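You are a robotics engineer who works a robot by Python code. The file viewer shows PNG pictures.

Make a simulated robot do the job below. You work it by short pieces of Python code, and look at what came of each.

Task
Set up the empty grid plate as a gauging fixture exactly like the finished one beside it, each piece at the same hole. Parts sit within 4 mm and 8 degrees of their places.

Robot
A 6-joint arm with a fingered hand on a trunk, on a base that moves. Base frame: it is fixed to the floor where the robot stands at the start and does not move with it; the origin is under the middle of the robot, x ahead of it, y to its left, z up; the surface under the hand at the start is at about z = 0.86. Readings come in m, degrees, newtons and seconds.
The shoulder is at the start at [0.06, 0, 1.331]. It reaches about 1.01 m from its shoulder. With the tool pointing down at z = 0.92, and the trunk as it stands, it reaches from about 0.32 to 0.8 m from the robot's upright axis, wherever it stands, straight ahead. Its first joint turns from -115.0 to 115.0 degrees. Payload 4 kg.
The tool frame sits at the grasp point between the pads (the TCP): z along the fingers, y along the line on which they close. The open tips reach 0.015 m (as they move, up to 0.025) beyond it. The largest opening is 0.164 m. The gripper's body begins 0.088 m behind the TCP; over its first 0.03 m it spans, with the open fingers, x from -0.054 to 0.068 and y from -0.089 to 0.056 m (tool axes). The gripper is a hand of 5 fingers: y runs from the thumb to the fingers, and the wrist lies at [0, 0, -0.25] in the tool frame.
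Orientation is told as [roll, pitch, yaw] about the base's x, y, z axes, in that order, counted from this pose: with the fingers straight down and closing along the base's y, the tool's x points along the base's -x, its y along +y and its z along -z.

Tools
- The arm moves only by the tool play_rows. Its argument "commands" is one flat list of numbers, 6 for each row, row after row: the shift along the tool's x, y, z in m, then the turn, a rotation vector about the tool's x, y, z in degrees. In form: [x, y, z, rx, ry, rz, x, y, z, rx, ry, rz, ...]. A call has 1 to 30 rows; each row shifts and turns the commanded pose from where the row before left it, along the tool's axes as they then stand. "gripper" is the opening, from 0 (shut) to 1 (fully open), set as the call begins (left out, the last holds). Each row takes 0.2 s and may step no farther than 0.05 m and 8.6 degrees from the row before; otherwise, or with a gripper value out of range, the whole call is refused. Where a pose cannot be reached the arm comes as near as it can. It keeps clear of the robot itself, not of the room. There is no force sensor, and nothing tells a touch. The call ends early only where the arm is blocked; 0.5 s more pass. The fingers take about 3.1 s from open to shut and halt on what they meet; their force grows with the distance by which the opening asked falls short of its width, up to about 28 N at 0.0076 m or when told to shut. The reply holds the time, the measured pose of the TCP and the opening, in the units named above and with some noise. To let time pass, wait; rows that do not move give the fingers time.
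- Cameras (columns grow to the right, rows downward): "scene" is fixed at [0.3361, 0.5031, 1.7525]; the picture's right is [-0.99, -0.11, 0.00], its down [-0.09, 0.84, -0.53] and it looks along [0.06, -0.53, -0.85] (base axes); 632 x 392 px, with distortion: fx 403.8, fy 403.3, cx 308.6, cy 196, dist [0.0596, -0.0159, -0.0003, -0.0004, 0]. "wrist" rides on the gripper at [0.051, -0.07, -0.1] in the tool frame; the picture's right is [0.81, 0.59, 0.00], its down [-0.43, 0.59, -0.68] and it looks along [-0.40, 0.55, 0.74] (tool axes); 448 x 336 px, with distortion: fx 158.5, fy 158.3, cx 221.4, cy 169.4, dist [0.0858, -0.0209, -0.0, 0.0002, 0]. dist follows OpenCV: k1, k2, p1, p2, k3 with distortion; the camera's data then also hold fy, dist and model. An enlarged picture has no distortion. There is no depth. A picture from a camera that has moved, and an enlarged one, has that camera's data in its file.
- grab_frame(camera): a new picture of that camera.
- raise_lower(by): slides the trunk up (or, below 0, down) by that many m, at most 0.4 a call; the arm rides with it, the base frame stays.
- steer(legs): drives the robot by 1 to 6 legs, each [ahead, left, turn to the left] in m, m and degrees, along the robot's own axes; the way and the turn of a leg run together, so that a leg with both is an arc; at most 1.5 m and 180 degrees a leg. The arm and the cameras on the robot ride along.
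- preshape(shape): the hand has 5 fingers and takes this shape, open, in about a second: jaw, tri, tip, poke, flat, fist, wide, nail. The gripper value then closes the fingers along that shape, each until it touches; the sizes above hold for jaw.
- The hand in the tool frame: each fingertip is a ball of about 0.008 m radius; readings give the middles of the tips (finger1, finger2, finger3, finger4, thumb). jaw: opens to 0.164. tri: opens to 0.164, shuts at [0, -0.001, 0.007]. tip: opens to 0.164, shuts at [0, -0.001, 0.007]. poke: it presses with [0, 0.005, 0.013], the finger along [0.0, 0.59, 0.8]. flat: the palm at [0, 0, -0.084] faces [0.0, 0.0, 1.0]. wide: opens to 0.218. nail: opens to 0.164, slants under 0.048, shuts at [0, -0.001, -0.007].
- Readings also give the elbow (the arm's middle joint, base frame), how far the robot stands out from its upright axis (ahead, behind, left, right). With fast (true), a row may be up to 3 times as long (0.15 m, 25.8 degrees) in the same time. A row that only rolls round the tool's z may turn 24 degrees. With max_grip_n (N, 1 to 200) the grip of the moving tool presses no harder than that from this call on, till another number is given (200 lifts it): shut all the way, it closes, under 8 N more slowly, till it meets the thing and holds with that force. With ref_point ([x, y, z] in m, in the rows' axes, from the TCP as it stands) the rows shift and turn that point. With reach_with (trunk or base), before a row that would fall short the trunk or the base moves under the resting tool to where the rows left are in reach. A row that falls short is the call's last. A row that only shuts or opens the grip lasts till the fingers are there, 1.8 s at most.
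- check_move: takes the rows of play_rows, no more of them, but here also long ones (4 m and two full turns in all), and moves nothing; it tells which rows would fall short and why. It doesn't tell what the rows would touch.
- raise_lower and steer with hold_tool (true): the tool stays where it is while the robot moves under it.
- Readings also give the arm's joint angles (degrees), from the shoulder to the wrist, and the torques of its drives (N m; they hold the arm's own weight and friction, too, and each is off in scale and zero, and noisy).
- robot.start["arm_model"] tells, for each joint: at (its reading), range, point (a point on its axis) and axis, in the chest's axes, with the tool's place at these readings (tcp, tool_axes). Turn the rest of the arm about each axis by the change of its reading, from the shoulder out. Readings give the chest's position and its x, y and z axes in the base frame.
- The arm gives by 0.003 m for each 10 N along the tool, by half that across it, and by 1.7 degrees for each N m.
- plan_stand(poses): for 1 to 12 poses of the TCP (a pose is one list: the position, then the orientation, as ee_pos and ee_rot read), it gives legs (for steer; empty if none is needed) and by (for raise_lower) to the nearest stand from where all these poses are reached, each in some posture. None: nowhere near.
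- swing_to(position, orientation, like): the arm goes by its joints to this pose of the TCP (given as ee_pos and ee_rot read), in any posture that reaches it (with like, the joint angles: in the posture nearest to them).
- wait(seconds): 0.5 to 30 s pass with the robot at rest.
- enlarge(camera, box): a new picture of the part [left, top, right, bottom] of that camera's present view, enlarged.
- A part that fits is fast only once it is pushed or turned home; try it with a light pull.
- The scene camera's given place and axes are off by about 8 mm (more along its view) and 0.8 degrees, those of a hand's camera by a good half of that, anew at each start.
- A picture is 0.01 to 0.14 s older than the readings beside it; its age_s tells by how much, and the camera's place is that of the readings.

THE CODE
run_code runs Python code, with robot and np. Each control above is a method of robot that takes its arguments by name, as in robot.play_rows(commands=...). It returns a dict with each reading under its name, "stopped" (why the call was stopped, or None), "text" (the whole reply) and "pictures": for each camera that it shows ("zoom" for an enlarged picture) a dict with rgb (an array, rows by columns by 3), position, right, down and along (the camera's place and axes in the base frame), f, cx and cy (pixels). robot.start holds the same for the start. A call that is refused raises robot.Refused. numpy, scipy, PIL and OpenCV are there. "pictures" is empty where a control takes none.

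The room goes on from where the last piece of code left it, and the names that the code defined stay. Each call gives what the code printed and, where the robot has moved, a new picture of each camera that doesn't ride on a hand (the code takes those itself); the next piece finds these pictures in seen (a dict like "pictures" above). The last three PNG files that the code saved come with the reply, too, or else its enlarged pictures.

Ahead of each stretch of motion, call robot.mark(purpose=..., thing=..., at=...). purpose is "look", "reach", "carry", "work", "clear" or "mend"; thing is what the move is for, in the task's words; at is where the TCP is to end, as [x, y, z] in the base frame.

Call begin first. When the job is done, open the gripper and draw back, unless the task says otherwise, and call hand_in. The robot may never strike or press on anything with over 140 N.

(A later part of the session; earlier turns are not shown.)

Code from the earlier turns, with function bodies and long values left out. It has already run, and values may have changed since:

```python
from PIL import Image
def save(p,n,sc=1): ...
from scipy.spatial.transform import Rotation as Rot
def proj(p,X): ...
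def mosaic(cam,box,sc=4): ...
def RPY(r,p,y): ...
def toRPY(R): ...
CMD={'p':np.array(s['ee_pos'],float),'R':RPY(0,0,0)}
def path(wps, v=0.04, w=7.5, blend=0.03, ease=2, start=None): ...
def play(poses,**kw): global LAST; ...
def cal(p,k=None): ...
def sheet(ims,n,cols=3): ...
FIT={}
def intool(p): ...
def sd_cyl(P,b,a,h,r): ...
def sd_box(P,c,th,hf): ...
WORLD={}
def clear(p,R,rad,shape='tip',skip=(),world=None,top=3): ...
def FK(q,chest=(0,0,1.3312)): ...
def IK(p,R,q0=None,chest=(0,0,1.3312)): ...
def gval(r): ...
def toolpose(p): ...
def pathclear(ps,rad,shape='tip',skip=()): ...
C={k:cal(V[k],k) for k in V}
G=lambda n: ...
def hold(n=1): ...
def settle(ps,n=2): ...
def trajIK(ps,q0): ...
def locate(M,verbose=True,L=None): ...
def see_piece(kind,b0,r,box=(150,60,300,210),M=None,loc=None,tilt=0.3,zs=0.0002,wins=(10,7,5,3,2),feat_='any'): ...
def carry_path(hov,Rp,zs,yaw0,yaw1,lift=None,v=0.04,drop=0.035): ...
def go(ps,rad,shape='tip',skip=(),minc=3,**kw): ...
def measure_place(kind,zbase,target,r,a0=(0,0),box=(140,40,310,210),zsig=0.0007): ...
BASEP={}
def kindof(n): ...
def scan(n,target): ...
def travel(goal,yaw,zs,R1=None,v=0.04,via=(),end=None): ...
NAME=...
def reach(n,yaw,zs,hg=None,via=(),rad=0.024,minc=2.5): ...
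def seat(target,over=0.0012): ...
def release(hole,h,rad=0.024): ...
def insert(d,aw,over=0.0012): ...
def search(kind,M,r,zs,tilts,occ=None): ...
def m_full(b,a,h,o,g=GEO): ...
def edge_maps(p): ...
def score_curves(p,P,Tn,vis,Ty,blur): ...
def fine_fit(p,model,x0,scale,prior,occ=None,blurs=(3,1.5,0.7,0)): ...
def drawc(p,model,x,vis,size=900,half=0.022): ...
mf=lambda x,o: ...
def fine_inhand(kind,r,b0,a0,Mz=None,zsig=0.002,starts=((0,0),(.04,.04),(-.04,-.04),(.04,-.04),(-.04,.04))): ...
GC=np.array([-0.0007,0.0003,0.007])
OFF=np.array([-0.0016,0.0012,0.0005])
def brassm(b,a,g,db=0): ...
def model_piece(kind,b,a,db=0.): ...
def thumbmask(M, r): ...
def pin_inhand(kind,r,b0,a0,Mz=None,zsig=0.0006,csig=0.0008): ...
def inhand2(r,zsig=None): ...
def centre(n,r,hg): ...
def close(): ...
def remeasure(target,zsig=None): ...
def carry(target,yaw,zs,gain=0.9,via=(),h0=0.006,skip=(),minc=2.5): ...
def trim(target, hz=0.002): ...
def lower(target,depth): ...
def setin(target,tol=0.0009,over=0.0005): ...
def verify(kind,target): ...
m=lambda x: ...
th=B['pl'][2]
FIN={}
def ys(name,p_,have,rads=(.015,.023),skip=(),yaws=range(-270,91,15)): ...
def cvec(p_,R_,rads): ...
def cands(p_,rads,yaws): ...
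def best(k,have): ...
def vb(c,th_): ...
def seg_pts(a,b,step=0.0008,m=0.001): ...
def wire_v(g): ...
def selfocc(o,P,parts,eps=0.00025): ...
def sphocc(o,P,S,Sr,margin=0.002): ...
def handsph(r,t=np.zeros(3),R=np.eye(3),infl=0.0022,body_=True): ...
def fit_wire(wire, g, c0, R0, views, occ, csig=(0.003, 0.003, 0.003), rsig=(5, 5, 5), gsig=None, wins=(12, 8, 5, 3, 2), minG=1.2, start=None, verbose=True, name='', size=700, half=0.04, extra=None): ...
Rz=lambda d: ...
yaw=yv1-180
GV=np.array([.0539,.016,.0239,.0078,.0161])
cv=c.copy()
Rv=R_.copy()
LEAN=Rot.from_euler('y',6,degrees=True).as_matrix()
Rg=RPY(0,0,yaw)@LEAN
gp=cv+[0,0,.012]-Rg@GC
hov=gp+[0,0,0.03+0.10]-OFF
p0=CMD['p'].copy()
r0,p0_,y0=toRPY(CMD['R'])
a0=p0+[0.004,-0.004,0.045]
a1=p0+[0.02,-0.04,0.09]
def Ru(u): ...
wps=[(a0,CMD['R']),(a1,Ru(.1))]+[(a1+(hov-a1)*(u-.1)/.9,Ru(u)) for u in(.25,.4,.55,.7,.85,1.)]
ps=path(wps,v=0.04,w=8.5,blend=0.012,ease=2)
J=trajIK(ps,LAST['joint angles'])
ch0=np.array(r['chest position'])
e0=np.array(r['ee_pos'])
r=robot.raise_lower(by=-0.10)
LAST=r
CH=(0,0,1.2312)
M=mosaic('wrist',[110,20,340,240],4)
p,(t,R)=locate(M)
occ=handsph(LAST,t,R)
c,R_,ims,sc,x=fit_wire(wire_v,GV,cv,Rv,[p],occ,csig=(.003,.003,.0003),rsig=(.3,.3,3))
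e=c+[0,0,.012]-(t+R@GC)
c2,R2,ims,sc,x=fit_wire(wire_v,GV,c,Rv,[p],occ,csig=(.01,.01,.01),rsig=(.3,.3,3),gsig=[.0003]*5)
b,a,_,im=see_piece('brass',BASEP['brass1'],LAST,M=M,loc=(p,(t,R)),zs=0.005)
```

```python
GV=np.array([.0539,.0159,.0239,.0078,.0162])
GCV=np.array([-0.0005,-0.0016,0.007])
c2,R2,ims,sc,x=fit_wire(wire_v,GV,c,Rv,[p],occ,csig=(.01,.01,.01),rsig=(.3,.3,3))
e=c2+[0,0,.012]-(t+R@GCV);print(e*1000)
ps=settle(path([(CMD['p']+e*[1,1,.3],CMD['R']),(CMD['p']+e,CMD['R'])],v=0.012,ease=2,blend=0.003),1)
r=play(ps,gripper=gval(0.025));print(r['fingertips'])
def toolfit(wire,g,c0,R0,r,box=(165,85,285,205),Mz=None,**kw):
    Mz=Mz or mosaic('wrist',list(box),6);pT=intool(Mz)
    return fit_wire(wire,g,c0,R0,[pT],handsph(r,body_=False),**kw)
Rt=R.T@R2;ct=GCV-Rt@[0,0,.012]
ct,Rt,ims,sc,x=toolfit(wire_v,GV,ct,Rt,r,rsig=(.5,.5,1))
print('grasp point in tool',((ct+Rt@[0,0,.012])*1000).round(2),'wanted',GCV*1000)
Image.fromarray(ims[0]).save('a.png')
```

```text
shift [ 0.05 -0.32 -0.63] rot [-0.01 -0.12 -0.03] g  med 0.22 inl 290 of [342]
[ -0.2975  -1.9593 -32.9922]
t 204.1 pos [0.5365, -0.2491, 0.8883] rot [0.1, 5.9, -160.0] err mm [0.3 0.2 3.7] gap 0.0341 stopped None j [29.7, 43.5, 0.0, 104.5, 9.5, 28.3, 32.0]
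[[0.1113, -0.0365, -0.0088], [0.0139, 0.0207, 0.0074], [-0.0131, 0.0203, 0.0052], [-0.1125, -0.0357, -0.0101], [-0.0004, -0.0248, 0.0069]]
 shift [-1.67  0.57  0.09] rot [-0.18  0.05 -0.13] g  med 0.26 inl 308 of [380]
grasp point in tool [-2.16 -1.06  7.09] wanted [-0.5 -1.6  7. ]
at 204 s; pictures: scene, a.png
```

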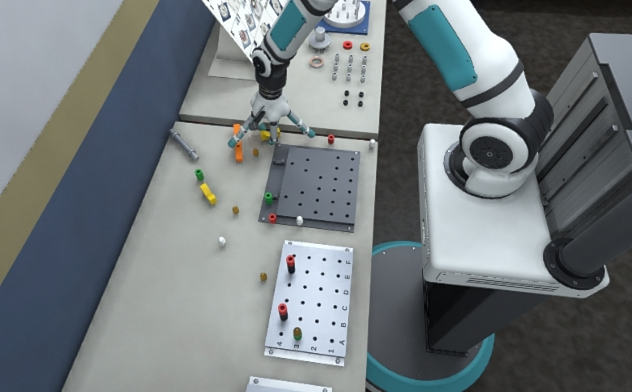

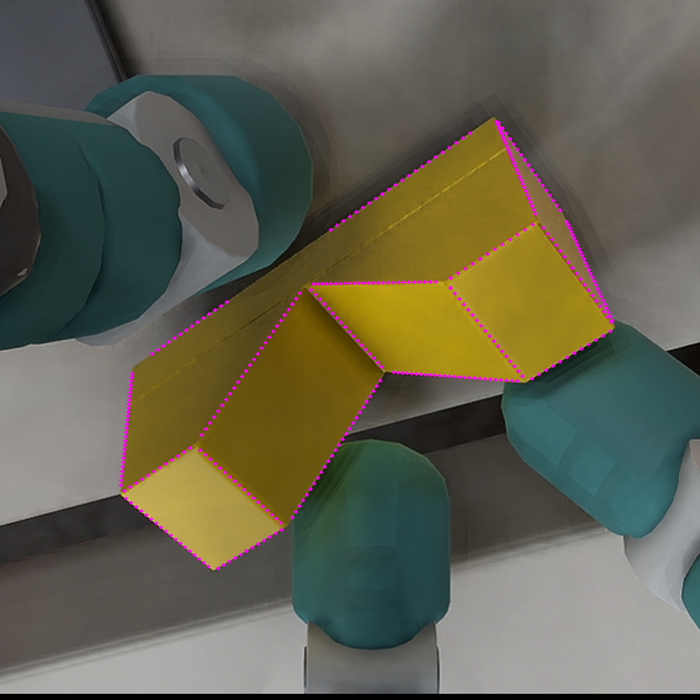

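```python
et=ct+Rt@[0,0,.012]-GCV+[0,0,.0006];p1=CMD['p']+CMD['R']@et
r=play([(p1,CMD['R'])]*4,gripper=0,max_grip_n=7);print(r['fingertips'])
WORLD.pop('v1',None)
ct,Rt,ims,sc,x=toolfit(wire_v,GV,ct-et,Rt,r)
print('grasp point in tool',((ct+Rt@[0,0,.012])*1000).round(2),'world euler',Rot.from_matrix(CMD['R']@Rt).as_euler('xyz',degrees=True).round(2))
Image.fromarray(ims[0]).save('a.png')
```

```text
t 205.4 pos [0.5348, -0.2492, 0.8859] rot [0.1, 5.9, -160.0] err mm [-0.1  1.1  2.1] gap 0.0148 stopped None j [29.8, 43.6, 0.0, 104.7, 9.6, 28.1, 31.8]
[[0.1092, -0.0357, -0.0075], [0.0078, 0.0124, 0.007], [-0.0087, 0.0133, 0.0062], [-0.1083, -0.0354, -0.0077], [0.0002, -0.0165, 0.0069]]
 shift [-0.08  0.5  -0.6 ] rot [-1.65 -0.03 -0.  ] g  med 0.24 inl 211 of [263]
grasp point in tool [-0.58 -1.45  5.8 ] world euler [-1.76 -0.09 19.55]
at 205 s; pictures: scene, a.png
```

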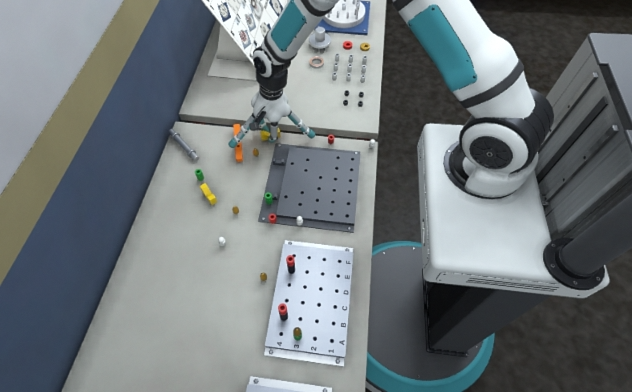

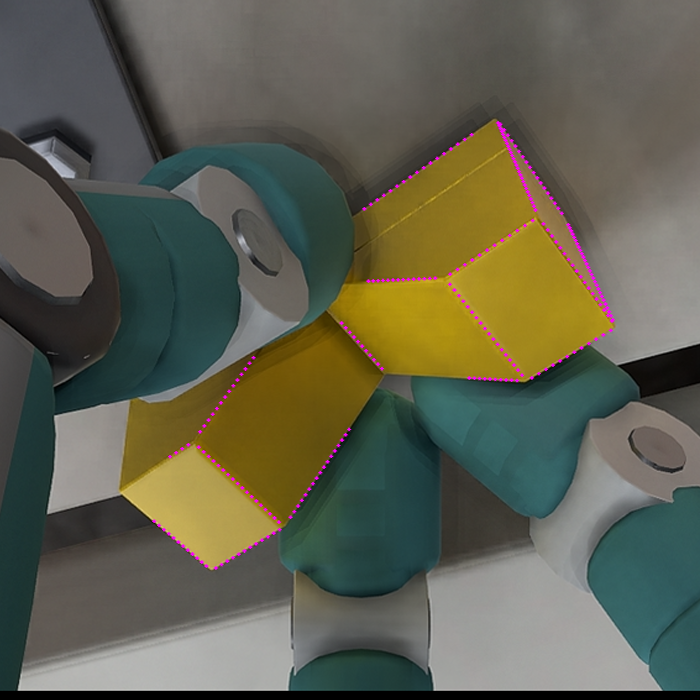

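```python
OFF=np.array([-0.0012,0.0012,0.002])
HB=dict(wire=wire_v,g=GV,ct=ct,Rt=Rt,pegs=np.array([[-.018,0,-.01],[.018,0,-.01]]),name='v',box=(165,85,285,205),half=.04)
def trav2(goal,R1,zs,via=(),v=0.04,dyaw=None):
    # up, across, down; the turn about the vertical is dyaw (default: the short way)
    p0,R0=CMD['p'],CMD['R'];zs=max(zs,p0[2]+0.01,goal[2]+0.01)
    if dyaw is None: dyaw=(toRPY(R1)[2]-toRPY(R0)[2]+180)%360-180
    rest=Rot.from_matrix(R0.T@Rz(-dyaw)@R1).as_rotvec();Ru=lambda u:Rz(dyaw*u)@R0@Rot.from_rotvec(rest*u).as_matrix()
    P=np.array([np.r_[p0[:2],zs]]+[np.r_[q[:2],zs] for q in via]+[np.r_[goal[:2],zs]]);L=np.r_[0,np.cumsum(np.linalg.norm(np.diff(P,axis=0),axis=1))]+1e-9*np.arange(len(P))
    us=sorted(set(np.linspace(0,1,int(abs(dyaw)//60)+2)[1:].round(6))|set((L[1:]/L[-1]).round(6)))
    wps=[(P[0],R0)]+[(np.array([np.interp(u*L[-1],L,P[:,k]) for k in range(3)]),Ru(u) if u<1 else R1) for u in us]+[(goal,R1)]
    for vv,ez in((v*0.8,3),(v,3),(0.048,3),(0.048,2)):
        ps=settle(path(wps,v=vv,w=8.4,blend=0.018,ease=ez),1)
        if len(ps)<=30: break
    return ps
def bmeasure(cT,RT,r=None,zs=0.003,lbox=(120,20,330,230)):
    r=r or LAST;M=mosaic('wrist',list(lbox),4);p,(t,R)=locate(M)
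    ct,Rt,ims,sc,x=toolfit(HB['wire'],HB['g'],HB['ct'],HB['Rt'],r,box=HB['box'],csig=(.003,.003,zs),name='in hand',half=HB['half'])
    HB.update(ct=ct,Rt=Rt);c=t+R@ct;Rw=R@Rt
    d=(HB['pegs']@Rw.T+c)-((HB['pegs']*[1,1,0])@RT.T+cT);er=Rot.from_matrix(Rw@RT.T).as_rotvec(degrees=True)
    print('peg tips - holes',(d*1000).round(2).tolist(),'rot err',er.round(2))
    HB.update(d=d,er=er,view=(M,p,t,R),c=c,Rw=Rw);return d,er,ims[0]
def heldclear(ps,pts,skip=()):
    out=[]
    for i,(p_,R_) in enumerate(ps):
        P=(pts@HB['Rt'].T+HB['ct'])@R_.T+p_+OFF
        for n,o in WORLD.items():
            if n not in skip: out.append((round(float(((sd_cyl if o[0]=='cyl' else sd_box)(P,*o[1:])).min())*1000,1),n,i))
    return sorted(out)[:3]
cT=(G('D1')+G('D2'))/2;RT=Rz(np.degrees(th))
Rp=RT@Rt.T;hov=cT+[0,0,.016]-Rp@ct
ps=trav2(hov-OFF,Rp,0.98)
vpts=np.vstack([wire_v(GV)[0][::3],HB['pegs']]);print(heldclear(ps,vpts,skip=['table']));print(trajIK(ps,LAST['joint angles'])[::4])
robot.mark(purpose='carry',thing=NAME['v'],at=[float(v) for v in cT-Rp@ct])
r=go(ps,0.016,'tip',skip=['table'],minc=2.5);print(r['fingertips'])
d,er,im=bmeasure(cT,RT);Image.fromarray(im).save('a.png');save(HB['view'][0],'b.png')
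```

```text
[(6.2, 'plate', 23), (6.2, 'plate', 24), (13.9, 'plate', 22)]
[[ 29.9  43.6   0.  104.1   9.5  28.9  32.   42.9]
 [ 29.1  31.8   0.  107.9   7.6  36.6  35.7  39.1]
 [ 19.   21.3   0.  125.8   7.8  28.4  50.3  21.2]
 [  3.9  13.1   0.  138.8   5.9  22.6  72.3   8.2]
 [-17.2   8.5   0.  145.5  -0.1  19.9 104.2   1.5]
 [-35.7  14.    0.  144.8  -7.7  15.6 134.1   2.2]
 [-35.7  23.3   0.  143.4 -15.6   7.7 142.1   3.6]]
rows 25 min clearance (8.5, 'bar', 'f1', 0) joint margin 1.1
Traceback (most recent call last):
  File "code130", line 34, in <module>
    r=go(ps,0.016,'tip',skip=['table'],minc=2.5);print(r['fingertips'])
  File "code80", line 32, in go
    assert cl[0][0]>=minc and J[:,-1].min()>1.5,'not clear'
           ^^^^^^^^^^^^^^^^^^^^^^^^^^^^^^^^^^^^
AssertionError: not clear
at 205 s; pictures: none, as the robot has not moved
```

```python
ps=trav2(hov-OFF,Rp,0.972,via=[(0.44,-0.03),(0.385,0.10)])
print(heldclear(ps,vpts,skip=['table','plate']));print(trajIK(ps,LAST['joint angles'])[::3])
r=go(ps,0.016,'tip',skip=['table'],minc=2.5);print(r['fingertips'])
d,er,im=bmeasure(cT,RT);Image.fromarray(im).save('a.png');save(HB['view'][0],'b.png')
```

```text
[(16.2, 'pflange', 22), (16.2, 'pflange', 23), (20.5, 'rflange', 0)]
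[[ 29.9  43.5   0.  104.1   9.5  28.9  32.1  42.9]
 [ 29.8  34.9   0.  105.9   7.9  35.6  34.1  41.1]
 [ 23.4  26.4   0.  118.8   8.   30.6  43.8  28.2]
 [ 13.7  19.5   0.  130.5   7.6  25.1  57.7  16.5]
 [  0.8  14.3   0.  138.9   5.3  21.1  76.6   8.1]
 [-15.3  11.4   0.  143.4   0.5  19.1 101.2   3.6]
 [-32.9  10.4   0.  145.1  -5.5  18.8 128.5   1.9]
 [-35.7  21.7   0.  143.7 -13.4   9.  139.9   3.3]]
rows 24 min clearance (8.7, 'bar', 'f1', 0) joint margin 1.9
t 211.1 pos [0.3311, 0.1854, 0.9078] rot [-1.4, 5.7, 178.9] err mm [-2.4 -0.5  0.7] gap 0.0152 stopped None j [-35.9, 22.6, 0.0, 144.1, -15.8, 8.1, 142.5]
[[0.0967, -0.0318, 0.0024], [0.0088, 0.012, 0.0072], [-0.0088, 0.0124, 0.0064], [-0.0975, -0.0319, 0.0008], [0.0002, -0.0153, 0.0067]]
holes ['B1', 'B2', 'C1', 'C2', 'C3', 'D3', 'D4', 'E3', 'F1', 'F3'] rms 0.08 e [0.21 0.32 0.3 ] [-0.01  0.08 -0.08] | TCP-cmd [-2.22  0.34  1.67] [-0.36  0.26  0.05]
in hand shift [ 0.    0.43 -0.01] rot [-3.76  0.93  0.76] g  med 0.25 inl 175 of [254]
peg tips - holes [[-1.33, -2.36, 6.06], [-1.33, -1.88, 5.3]] rot err [-4.1   1.27  0.81]
at 211 s; pictures: scene, a.png, b.png
```

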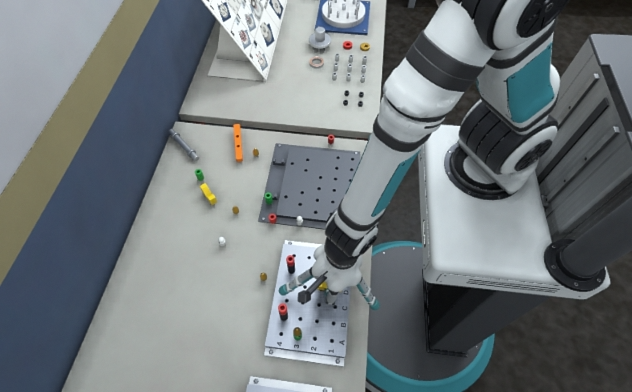

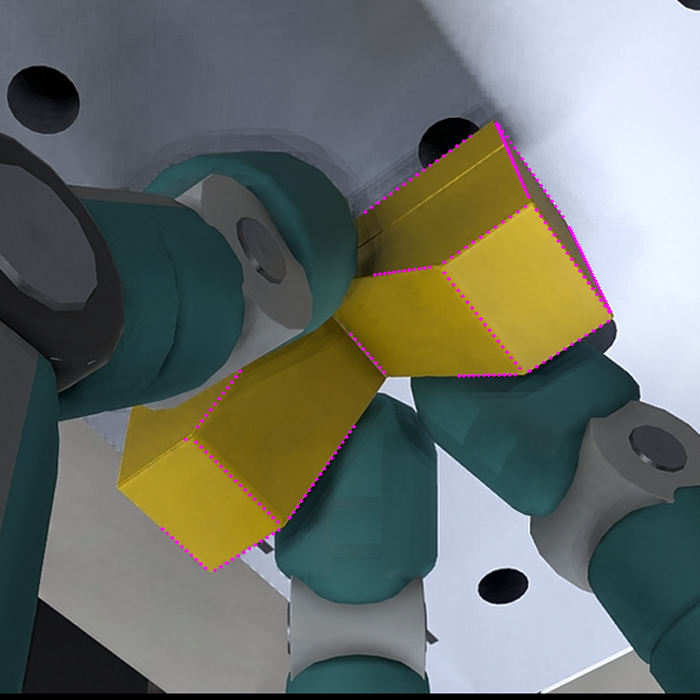

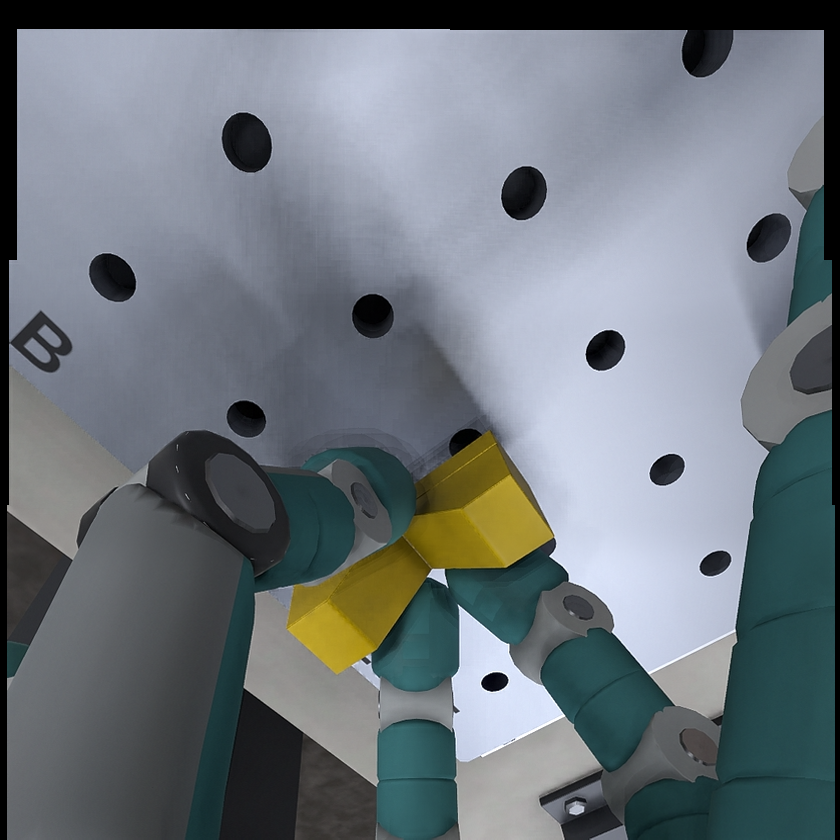

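```python
def bcorr(gain=(1,1,1),hz=0.002):
    d,er=HB['d'],HB['er'];R0=CMD['R'];R1=Rot.from_rotvec(-er*np.array(gain),degrees=True).as_matrix()@R0
    tip=HB['ct']+HB['Rt']@HB['pegs'].mean(0);dm=d.mean(0)
    return CMD['p']+R0@tip-R1@tip-dm*[1,1,0]-[0,0,max(0,d[:,2].min()-hz)],R1
for g_ in((1,1,1),(.6,.6,1),(.6,0,1),(.4,0,1)):
    p1,R1=bcorr(g_);print(g_,IK(p1,R1,LAST['joint angles']),IK(p1-[0,0,.012],R1,LAST['joint angles']),clear(p1-[0,0,.012]+OFF,R1,.016,'tip',top=3))
print(IK(CMD['p'],CMD['R'],LAST['joint angles']))
```

```text
(1, 1, 1) (array([-33.5,  23.5,   0. , 145.5,  21. ,   2. , 104.7]), 1.5, 0.0) (array([-33.5,  26.1,   0. , 144.9, -81.6,  -0.7, 207.3]), -35.3, 0.0) [(0.8, 'plate', 'f3'), (10.8, 'pflange', 'f3'), (13.5, 'table', 'f4')]
(0.6, 0.6, 1) (array([-34.5,  23.7,   0. , 144.5,  -6.7,   4. , 133.2]), 2.5, 0.0) (array([-34.5,  26.2,   0. , 143.9, -13. ,   2.1, 139.5]), 3.1, 0.0) [(1.3, 'plate', 'f3'), (11.3, 'pflange', 'f3'), (13.4, 'table', 'f4')]
(0.6, 0, 1) (array([-34.1,  23.8,   0. , 144. ,   0.2,   5. , 126. ]), 3.0, 0.0) (array([-34.1,  26.3,   0. , 143.4,   0.2,   3. , 125.9]), 3.6, 0.0) [(1.4, 'plate', 'f3'), (11.4, 'pflange', 'f3'), (14.6, 'table', 'f4')]
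(0.4, 0, 1) (array([-34.7,  23.9,   0. , 143.6,  -7.3,   5.8, 133.9]), 3.4, 0.0) (array([-34.7,  26.4,   0. , 143.1, -10.9,   3.9, 137.5]), 3.9, 0.0) [(1.6, 'plate', 'f3'), (11.6, 'pflange', 'f3'), (14.1, 'table', 'f4')]
(array([-35.7,  23.3,   0. , 143.4, -15.6,   7.7, 142.1]), 3.6, 0.0)
at 211 s; pictures: none, as the robot has not moved
```

```python
p1,R1=bcorr((.6,0,1))
r=play([((p1+CMD['p'])/2*[0,0,1]+p1*[1,1,0],R1),(p1,R1),(p1,R1)]);print(r['fingertips'])
d,er,im=bmeasure(cT,RT);Image.fromarray(im).save('a.png')
```

```text
t 211.9 pos [0.3337, 0.1874, 0.9057] rot [-3.8, 5.8, 177.6] err mm [-1.1  0.6  2. ] gap 0.0152 stopped None j [-34.5, 23.2, 0.0, 144.4, -2.9, 5.3, 129.5]
[[0.0967, -0.0318, 0.0024], [0.0088, 0.012, 0.0072], [-0.0088, 0.0124, 0.0064], [-0.0975, -0.0319, 0.0008], [0.0009, -0.0153, 0.0054]]
holes ['B1', 'B2', 'C1', 'C2', 'C3', 'C4', 'D3', 'D4', 'E3', 'F1', 'F3'] rms 0.07 e [0.85 0.   1.16] [ 0.   -0.01 -0.07] | TCP-cmd [-0.39  1.95  1.57] [-0.33  0.05 -0.14]
in hand shift [-0.03 -0.01  0.01] rot [ 0.01  0.03 -0.04] g  med 0.25 inl 185 of [258]
peg tips - holes [[1.91, 1.71, 2.59], [1.9, 1.57, 1.92]] rot err [-1.59  1.11 -0.21]
at 212 s; pictures: scene, a.png
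```

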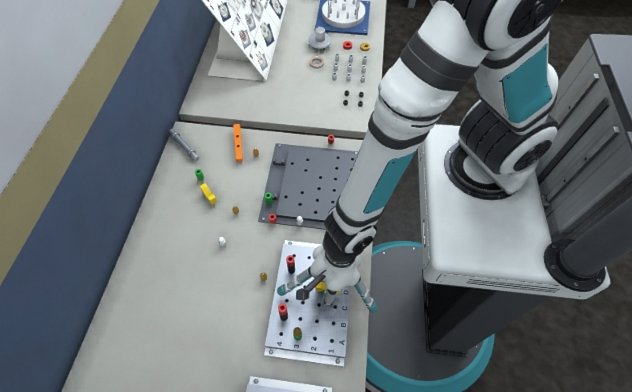

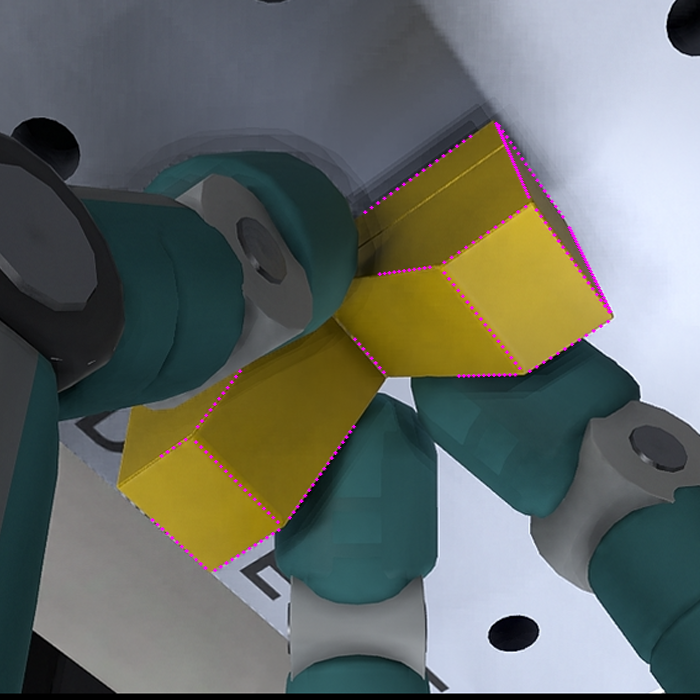

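```python
p1,R1=bcorr((0,0,0),hz=0.0012)
r=play([(p1,R1),(p1,R1)]);print(r['fingertips'])
d,er,im=bmeasure(cT,RT);Image.fromarray(im).save('a.png')
```

```text
t 212.5 pos [0.3316, 0.185, 0.9041] rot [-3.8, 5.8, 177.7] err mm [-1.3 -0.2  1.1] gap 0.0152 stopped None j [-34.5, 23.3, 0.0, 144.9, -3.2, 4.7, 129.8]
[[0.0967, -0.0318, 0.0024], [0.0088, 0.012, 0.0072], [-0.0088, 0.0124, 0.0064], [-0.0975, -0.0319, 0.0008], [0.0009, -0.0153, 0.0054]]
holes ['B1', 'B2', 'C1', 'C2', 'C3', 'C4', 'D3', 'D4', 'E3', 'F1', 'F3'] rms 0.09 e [1.25 0.37 0.95] [-0.05  0.05 -0.02] | TCP-cmd [-1.63  1.44  0.92] [-0.33  0.08 -0.13]
in hand shift [ 0.02 -0.05 -0.09] rot [-0.02 -0.01 -0.  ] g  med 0.26 inl 186 of [258]
peg tips - holes [[-1.23, -0.4, 1.31], [-1.24, -0.53, 0.63]] rot err [-1.61  1.13 -0.2 ]
at 213 s; pictures: scene, a.png
```

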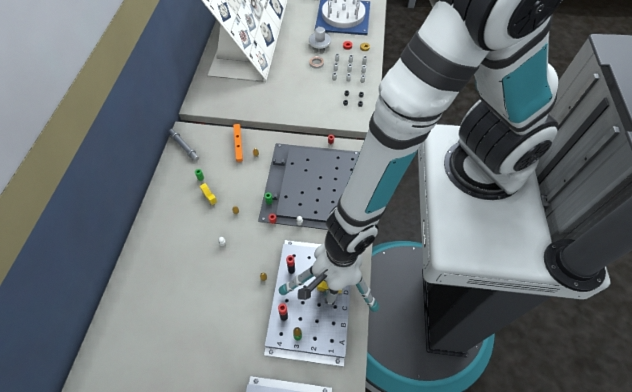

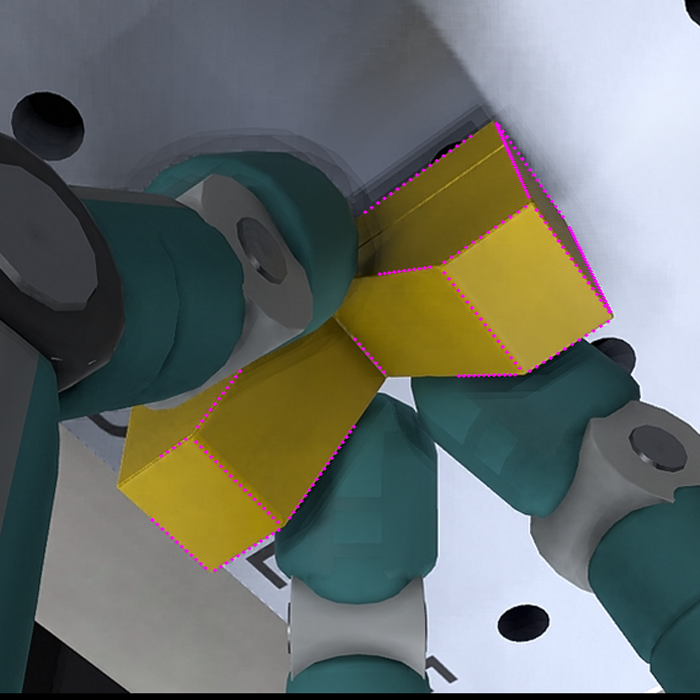

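```python
robot.mark(purpose='work',thing=NAME['v'],at=[float(v) for v in CMD['p']-[0,0,.011]])
p1=CMD['p']+[0.0005,0.0002,0];R1=CMD['R']
r=play([(p1-[0,0,z],R1) for z in(0.0015,0.0035,0.0058,0.0058)]);print(r['fingertips'],r['joint torques'])
d,er,im=bmeasure(cT,RT)
if d[:,2].max()<-0.003:
    H=d[:,2].mean()+.01+.0003;p1=CMD['p'].copy()
    r=play([(p1-[0,0,z],R1) for z in(H/2,H,H)]);print(r['fingertips'],r['joint torques'])
    d,er,im=bmeasure(cT,RT)
Image.fromarray(im).save('a.png')
```

```text
t 213.5 pos [0.3332, 0.186, 0.898] rot [-3.8, 5.8, 177.7] err mm [-0.2  0.6  0.8] gap 0.0147 stopped None j [-34.5, 24.5, 0.0, 144.4, -4.1, 4.0, 130.7]
[[0.0967, -0.0318, 0.0024], [0.0088, 0.012, 0.0072], [-0.0102, 0.0122, 0.0062], [-0.0975, -0.0319, 0.0008], [0.0003, -0.0155, 0.007]] [-0.83, -13.64, 0.38, -4.52, 0.15, -0.44, -0.01]
holes ['B1', 'B2', 'C2', 'C3', 'C4', 'D3', 'E3', 'F1'] rms 0.09 e [ 1.02  0.45 -0.52] [ 0.01  0.04 -0.03] | TCP-cmd [-1.01  2.12  1.07] [-0.37  0.06 -0.1 ]
in hand shift [0.17 0.29 0.15] rot [-0.45 -0.95  0.36] g  med 0.22 inl 175 of [255]
peg tips - holes [[0.23, -0.04, -4.78], [0.23, 0.09, -4.87]] rot err [-2.12  0.18  0.21]
t 214.3 pos [0.3318, 0.1854, 0.8936] rot [-3.8, 5.8, 177.6] err mm [-1.6 -0.   1.9] gap 0.0149 stopped None j [-34.6, 25.5, 0.0, 144.2, -5.1, 3.3, 131.8]
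[[0.0967, -0.0318, 0.0024], [0.0088, 0.012, 0.0072], [-0.0102, 0.0122, 0.0062], [-0.0975, -0.0319, 0.0008], [0.0001, -0.015, 0.0057]] [-2.14, -14.0, 0.16, -4.87, 0.03, -0.59, 0.04]
holes ['B1', 'B2', 'C2', 'C3', 'C4', 'D3', 'E3', 'F1'] rms 0.09 e [-0.2  -0.21 -0.44] [-0.14  0.1  -0.03] | TCP-cmd [-0.97  2.35  2.18] [-0.35  0.15 -0.17]
in hand shift [-0.04  0.34 -0.08] rot [-0.62  0.21  0.07] g  med 0.23 inl 189 of [258]
peg tips - holes [[0.13, -0.25, -9.0], [0.13, -0.12, -9.27]] rot err [-2.71  0.49  0.2 ]
at 214 s; pictures: scene, a.png
```

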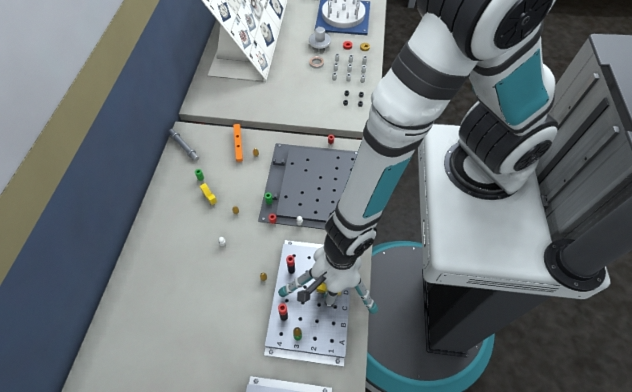

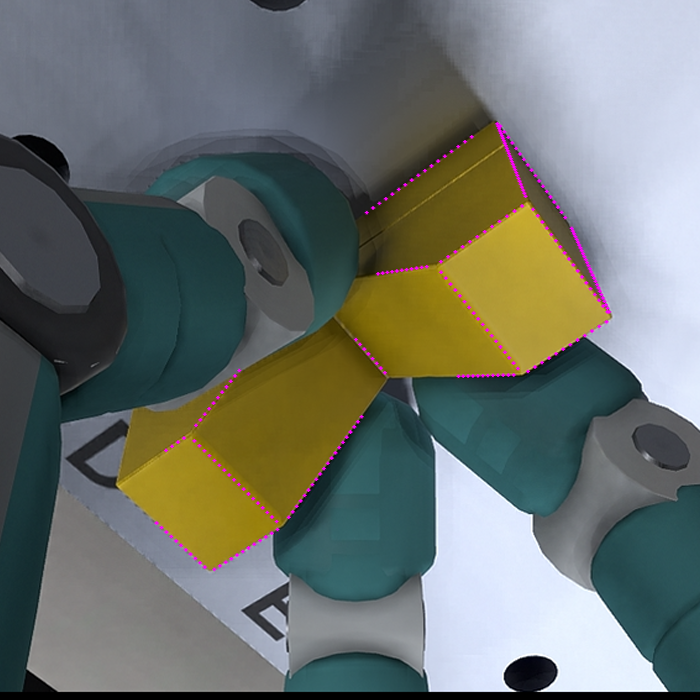

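```python
p1=CMD['p']+[0,-0.0009,-0.0005]
r=play([(p1,R1)]);
robot.mark(purpose='clear',thing=NAME['v'],at=[float(v) for v in CMD['p']+[0,0,.05]])
r=play(hold(2),gripper=gval(0.025));print(r['fingertips'])
def bverify(cT,RT,r=None,lbox=(120,20,330,230)):
    r=r or LAST;M=mosaic('wrist',list(lbox),4);p,(t,R)=locate(M,verbose=False);Mz=mosaic('wrist',list(HB['box']),6);pz=dict(Mz);pz.update({q:p[q] for q in('position','right','down','along')})
    c,R_,ims,sc,x=fit_wire(HB['wire'],HB['g'],cT,RT,[pz],handsph(r,t,R,body_=False),name='VERIFY',half=HB['half']);return c,R_,ims[0]
c,R_,im=bverify(cT,RT);Image.fromarray(im).save('a.png')
WORLD['VD']=FIN['VD']
```

```text
t 214.6 pos [0.3321, 0.1852, 0.8937] rot [-3.8, 5.8, 177.7] err mm [-1.3  0.7  2.5] gap 0.0149 stopped None j [-34.5, 25.5, 0.0, 144.2, -5.2, 3.3, 131.7]
t 216.5 pos [0.3316, 0.1865, 0.8952] rot [-3.8, 5.7, 177.7] err mm [-1.8  2.   4. ] gap 0.0349 stopped None j [-34.5, 25.4, 0.0, 144.2, -4.9, 3.4, 131.5]
[[0.1092, -0.0352, -0.0079], [0.0145, 0.0203, 0.0068], [-0.0158, 0.0213, 0.0059], [-0.1041, -0.0338, -0.003], [-0.0004, -0.0247, 0.0078]]
VERIFY shift [ 0.15  0.24 -0.  ] rot [-0.3  -0.37  0.18] g  med 0.24 inl 268 of [384]
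at 216 s; pictures: scene, a.png
```

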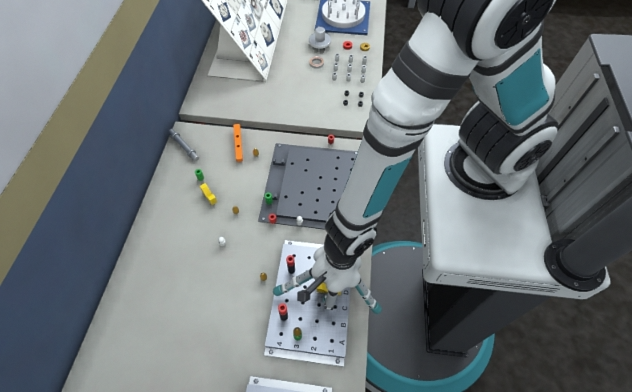

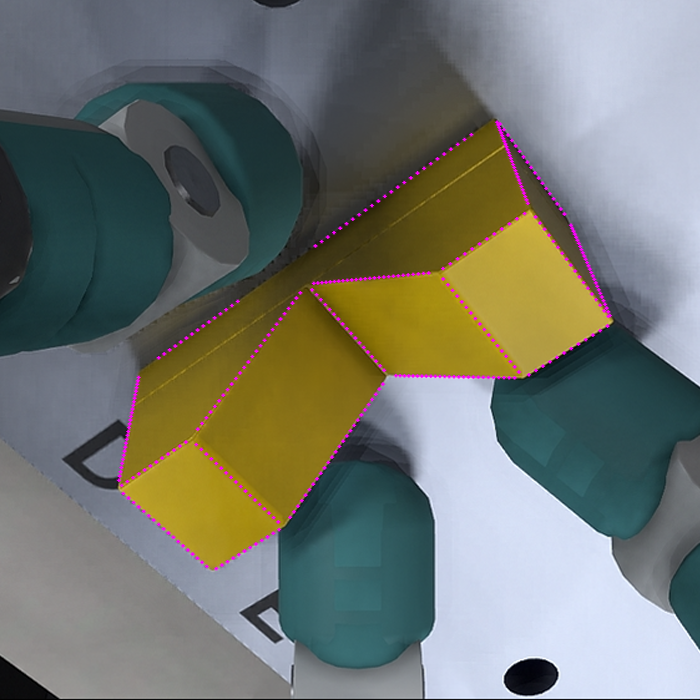

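```python
S=cal(mosaic('scene',[185,170,235,215],6))
cv=np.r_[FIT['v2'][:2],0.8692];Rv=Rz(np.degrees(FIT['v2'][3]))
vs=[C[k] for k in('M0','M1','M2','M3') if 30<proj(C[k],cv[None])[0,0]<C[k]['rgb'].shape[1]-30 and 30<proj(C[k],cv[None])[0,1]<C[k]['rgb'].shape[0]-30 and (cv-C[k]['position'])@C[k]['along']>0]
cv,Rv,ims,sc,x=fit_wire(wire_v,GV,cv,Rv,[S]+vs[:1],None,csig=(.003,.003,.0002),rsig=(.3,.3,5),wins=(5,3,2),size=500);sheet(ims,'b.png',2)
yaw=np.degrees(np.arctan2(Rv[1,0],Rv[0,0]))-180;Rg=RPY(0,0,yaw);print(yaw,(Rg.T@Rv).round(2))
GPV=np.array([.0042,0,.0105]);GCV=np.array([-0.0005,-0.0016,0.0066])
gp=cv+Rv@GPV-Rg@GCV;print(clear(gp,Rg,.025,'tip',top=4))
ps=trav2(gp-OFF+[0,0,.001],Rg,0.972,via=[(0.40,0.14)])
print(trajIK(ps,LAST['joint angles'])[::3])
robot.mark(purpose='reach',thing=NAME['v'],at=[float(v) for v in gp])
r=go(ps,0.025,'tiplight',skip=['table','plate'],minc=2.5);print(r['fingertips'])
Rt=Rg.T@Rv;ct=GCV-Rt@GPV
ct,Rt,ims,sc,x=toolfit(wire_v,GV,ct,Rt,r,rsig=(.5,.5,1),wins=(18,12,8,5,3,2))
print('grasp point in tool',((ct+Rt@GPV)*1000).round(2),'wanted',GCV*1000)
Image.fromarray(ims[0]).save('a.png')
```

```text
shift [ 0.34 -0.07 -0.13] rot [ 0.15 -0.12 -0.09] g  med 0.23 inl 703 of [397, 398]
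-227.93778507012917 [[ 1. -0. -0.]
 [ 0. -1.  0.]
 [-0. -0. -1.]]
[(5.4, 'v2', 'f3'), (11.9, 'table', 'f2'), (15.1, 'white3', 'f4'), (24.3, 'green3', 'f1')]
[[-33.9  24.6   0.  144.2   0.6   4.  125.3   2.8]
 [-33.2  11.1   0.  145.8   0.5  15.9 124.8   1.2]
 [-20.6  15.3   0.  137.3   1.   21.9 122.3   9.7]
 [-10.4  22.6   0.  125.2   1.2  28.4 122.8  21.8]
 [ -3.1  31.2   0.  110.1   0.7  36.5 126.9  36.9]
 [  2.3  41.5   0.   91.6   0.1  46.4 132.8  34.6]
 [  3.4  51.    0.   85.3   0.   43.8 134.5  37.2]
 [  3.4  53.6   0.   84.5   0.   41.9 134.5  37.5]]
rows 22 min clearance (5.4, 'v2', 'f3', 19) joint margin 1.2
Traceback (most recent call last):
  File "code137", line 11, in <module>
    r=go(ps,0.025,'tiplight',skip=['table','plate'],minc=2.5);print(r['fingertips'])
  File "code80", line 32, in go
    assert cl[0][0]>=minc and J[:,-1].min()>1.5,'not clear'
           ^^^^^^^^^^^^^^^^^^^^^^^^^^^^^^^^^^^^
AssertionError: not clear
at 216 s; pictures: b.png
```

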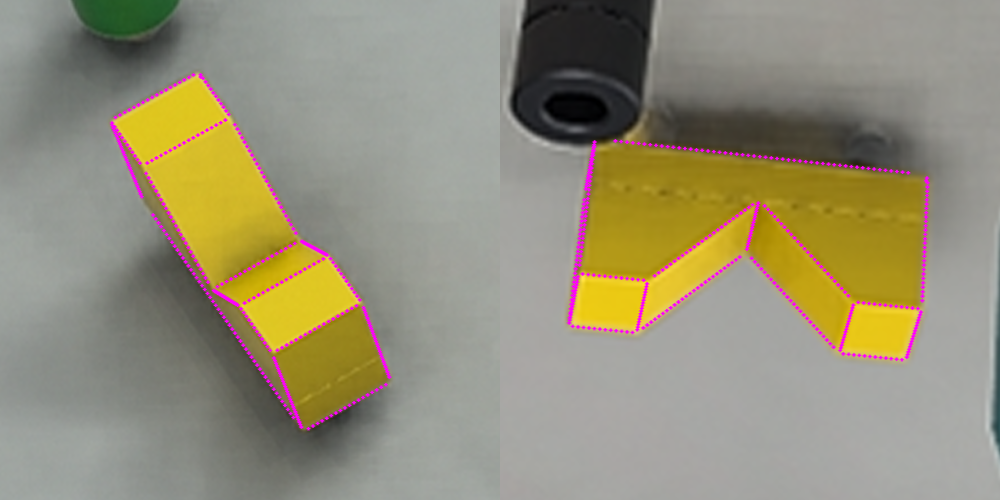

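```python
p0=CMD['p'].copy();goal=gp-OFF+[0,0,.001];zs=0.972
wps=[(p0+[0,0,.028],CMD['R']),(np.r_[p0[:2]+[.012,0],zs],RPY(0,0,-183)),(np.r_[0.42,0.135,zs],RPY(0,0,-195)),(np.r_[goal[:2],0.955],Rg),(goal,Rg)]
ps=settle(path(wps,v=0.03,w=7,blend=0.015,ease=3),1)
J=trajIK(ps,LAST['joint angles']);print(J[:8]);pathclear([(p_+OFF,R_) for p_,R_ in ps[:15]],.025,'tiplight',skip=['plate','table'])
r=go(ps,0.025,'tiplight',skip=['table','plate'],minc=2.5);print(r['fingertips'])
Rt=Rg.T@Rv;ct=GCV-Rt@GPV
ct,Rt,ims,sc,x=toolfit(wire_v,GV,ct,Rt,r,rsig=(.5,.5,1),wins=(18,12,8,5,3,2))
print('grasp point in tool',((ct+Rt@GPV)*1000).round(2),'wanted',GCV*1000)
Image.fromarray(ims[0]).save('a.png')
```

```text
[[-33.9  24.7   0.  144.2   0.6   3.9 125.3   2.8]
 [-33.8  21.6   0.  144.7   0.4   6.5 125.5   2.3]
 [-33.5  17.9   0.  143.4   0.3  13.7 125.6   3.6]
 [-32.7  14.8   0.  140.    0.1  24.3 125.4   7. ]
 [-29.3  15.    0.  137.5   0.1  27.6 125.3   9.5]
 [-25.1  16.6   0.  135.    0.1  28.5 125.1  12. ]
 [-21.3  18.4   0.  132.1   0.1  29.6 125.3  14.9]
 [-17.7  20.4   0.  129.    0.1  30.6 125.2  18. ]]
[(6.2, 'VD', 'th', 0), (7.6, 'VD', 'f3', 1), (18.8, 'E4', 'th', 6)]
rows 22 min clearance (5.4, 'v2', 'f3', 19) joint margin 2.3
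t 221.7 pos [0.6626, -0.0355, 0.8861] rot [0.1, 0.2, 132.0] err mm [-1.3  0.4  0.9] gap 0.033 stopped None j [3.4, 52.6, 0.0, 85.8, -0.3, 41.4, 134.7]
[[0.1128, -0.0366, -0.0123], [0.0145, 0.0203, 0.0068], [-0.0145, 0.0205, 0.0068], [-0.1041, -0.0338, -0.003], [-0.0004, -0.0247, 0.0078]]
 shift [-0.64  0.44  0.43] rot [ 0.5  -0.04  0.11] g  med 0.3 inl 204 of [358]
grasp point in tool [-1.14 -1.07  7.03] wanted [-0.5 -1.6  6.6]
at 222 s; pictures: scene, a.png
```

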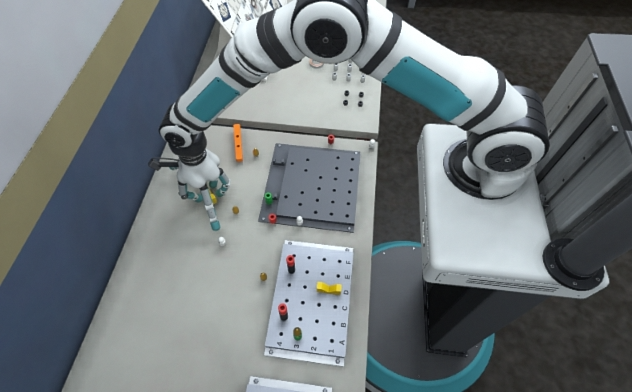

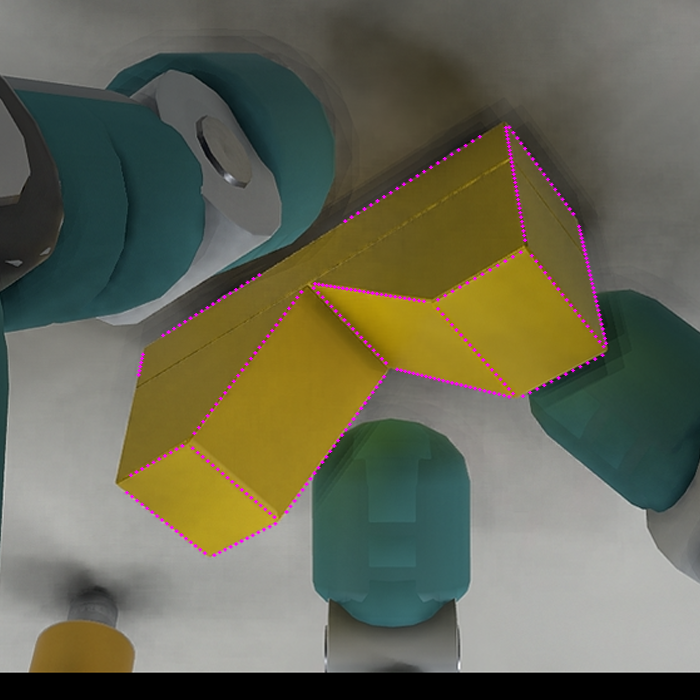

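```python
et=(ct+Rt@GPV-GCV)*0.6;p1=CMD['p']+CMD['R']@et
r=play([(p1,CMD['R'])]*4,gripper=0,max_grip_n=7);print(r['fingertips'])
WORLD.pop('v2',None)
ct,Rt,ims,sc,x=toolfit(wire_v,GV,ct-et,Rt,r)
eu=Rot.from_matrix(CMD['R']@Rt).as_euler('xyz',degrees=True)
print('grasp point in tool',((ct+Rt@GPV)*1000).round(2),'world euler',eu.round(2))
Image.fromarray(ims[0]).save('b.png')
assert np.abs(eu[:2]).max()<6 and sc>100
HB.update(ct=ct,Rt=Rt);OFF=np.array([-0.0013,0.0013,0.0015])
cT=(G('A1')+G('A2'))/2;Rp=RT@Rt.T;hov=cT+[0,0,.017]-Rp@ct
ps=trav2(hov-OFF,Rp,0.992,via=[(0.42,0.2)])
print(heldclear(ps,vpts,skip=['table','plate','pflange']));print(trajIK(ps,LAST['joint angles'])[::4])
robot.mark(purpose='carry',thing=NAME['v'],at=[float(v) for v in cT-Rp@ct])
r=go(ps,0.016,'tip',skip=['table'],minc=2.5);print(r['fingertips'])
d,er,im=bmeasure(cT,RT);Image.fromarray(im).save('a.png')
```

```text
t 223.7 pos [0.6624, -0.0347, 0.8883] rot [0.1, 0.2, 132.0] err mm [-1.   1.1  3.4] gap 0.0134 stopped None j [3.3, 52.5, 0.0, 85.9, -0.3, 41.5, 134.8]
[[0.0967, -0.0319, 0.0019], [0.0081, 0.0121, 0.0069], [-0.0083, 0.0117, 0.0058], [-0.1005, -0.0321, -0.0001], [-0.0008, -0.0164, 0.0072]]
 shift [0.06 0.39 0.78] rot [-3.07  0.85 -0.11] g  med 0.25 inl 141 of [219]
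grasp point in tool [-0.55 -1.55  7.62] world euler [ -2.42   0.68 -47.96]
[(18.3, 'A3', 21), (18.3, 'A3', 22), (18.3, 'A3', 23)]
[[  3.4  52.7   0.   84.9   0.   42.4 134.5  37.5]
 [  3.1  42.2   0.   87.6   0.   50.2 134.7  30.8]
 [ -5.5  30.8   0.  107.    0.8  41.8 130.1  39.2]
 [-17.5  22.3   0.  121.1   1.5  35.5 128.9  25.9]
 [-33.1  17.4   0.  128.9   2.1  32.  131.5  18.1]
 [-45.4  22.5   0.  129.2   2.8  26.1 134.3  17.8]
 [-45.4  29.7   0.  128.2   3.6  19.9 133.4  18.8]]
rows 25 min clearance (16.0, 'white3', 'f4', 0) joint margin 17.4
t 228.9 pos [0.3394, 0.2944, 0.9084] rot [-2.2, 0.7, 178.5] err mm [-1.3  1.  -0.4] gap 0.0135 stopped None j [-45.8, 29.4, 0.0, 128.7, 3.0, 19.7, 134.3]
[[0.089, -0.029, 0.0055], [0.0092, 0.011, 0.0066], [-0.0081, 0.0113, 0.0073], [-0.0992, -0.0323, 0.0001], [-0.0008, -0.0164, 0.0072]]
holes ['A4', 'C1', 'C3'] rms 0.07 e [0.91 0.45 0.29] [-0.   -0.03  0.01] | TCP-cmd [-0.9   1.99 -0.02] [-0.2  -0.06 -0.02]
in hand shift [ 0.09 -0.42 -0.01] rot [-0.28 -0.46  0.31] g  med 0.25 inl 159 of [214]
peg tips - holes [[0.61, 0.87, 5.33], [0.62, 1.05, 5.66]] rot err [-0.49 -0.51  0.28]
at 229 s; pictures: scene, b.png, a.png
```

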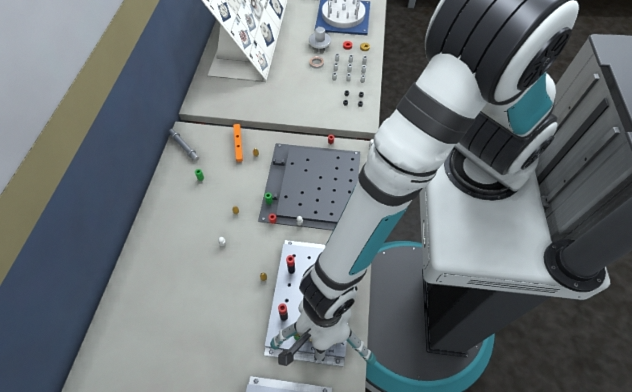

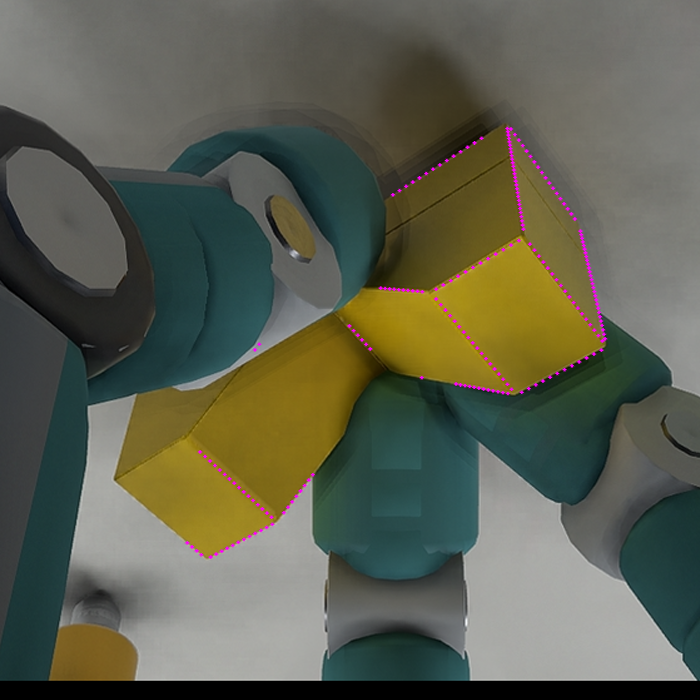

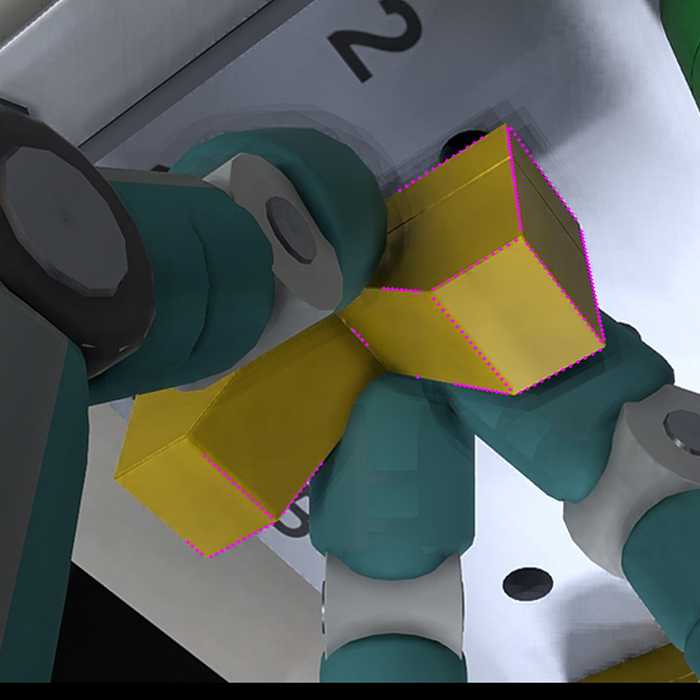

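```python
def bset(cT,RT,gain=0.7,over=0.0002):
    d=HB['d'];dm=d.mean(0);R1=CMD['R']
    robot.mark(purpose='work',thing=NAME[HB['name']],at=[float(v) for v in CMD['p']-[0,0,dm[2]+.01]])
    p1=CMD['p']-dm*[1,1,0]*gain;H=dm[2]+.005
    r=play([(p1-[0,0,z],R1) for z in list(np.linspace(0,H,int(np.ceil(H/0.0028))+1)[1:])+[H]]);print(r['fingertips'],r['joint torques'])
    d,er,im=bmeasure(cT,RT)
    if d[:,2].max()>-0.0028: print('NOT IN');return False,im
    H=d[:,2].mean()+.01+over;p1=CMD['p'].copy()
    r=play([(p1-[0,0,z],R1) for z in(H/2,H,H)]);print(r['fingertips'],r['joint torques'])
    d,er,im=bmeasure(cT,RT);return bool(d[:,2].max()<-0.008),im
ok,im=bset(cT,RT);Image.fromarray(im).save('a.png');print(ok)
```

```text
t 230.0 pos [0.3371, 0.2934, 0.8984] rot [-2.1, 0.7, 178.6] err mm [-3.1  0.6  0.1] gap 0.0128 stopped None j [-45.8, 30.7, 0.0, 128.6, 3.1, 18.5, 134.3]
[[0.089, -0.029, 0.0055], [0.0092, 0.011, 0.0066], [-0.0086, 0.0113, 0.0069], [-0.0988, -0.032, 0.0001], [-0.0008, -0.0164, 0.0072]] [-1.22, -17.39, 0.4, -5.47, 0.03, -0.18, 0.03]
holes ['C1', 'C3'] rms 0.01 e [0.3  0.74 0.1 ] [0.03 0.01 0.02] | TCP-cmd [-1.7   1.84  1.12] [-0.32 -0.05 -0.02]
in hand shift [0.31 0.04 0.02] rot [ 0.44 -1.55 -0.07] g  med 0.22 inl 167 of [217]
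peg tips - holes [[-0.03, 0.03, -4.52], [-0.05, 0.17, -3.22]] rot err [-0.2  -2.06  0.22]
t 230.8 pos [0.3381, 0.2933, 0.8931] rot [-2.2, 0.7, 178.7] err mm [-2.1  0.5  1.1] gap 0.0128 stopped None j [-45.8, 31.8, 0.0, 128.3, 3.2, 17.7, 134.2]
[[0.089, -0.029, 0.0055], [0.0092, 0.011, 0.0066], [-0.0086, 0.0113, 0.0069], [-0.0988, -0.032, 0.0001], [-0.0008, -0.0164, 0.0072]] [-0.45, -16.0, 0.31, -5.33, 0.19, -0.2, -0.07]
holes ['C1', 'C3'] rms 0.02 e [0.52 0.95 0.71] [0.   0.03 0.03] | TCP-cmd [-1.35  2.08  1.33] [-0.23 -0.1   0.01]
in hand shift [-0.23  0.16 -0.17] rot [-0.15  1.7   0.03] g  med 0.25 inl 154 of [218]
peg tips - holes [[-0.2, 0.12, -9.97], [-0.2, 0.29, -9.71]] rot err [-0.24 -0.41  0.28]
True
at 231 s; pictures: scene, a.png
```

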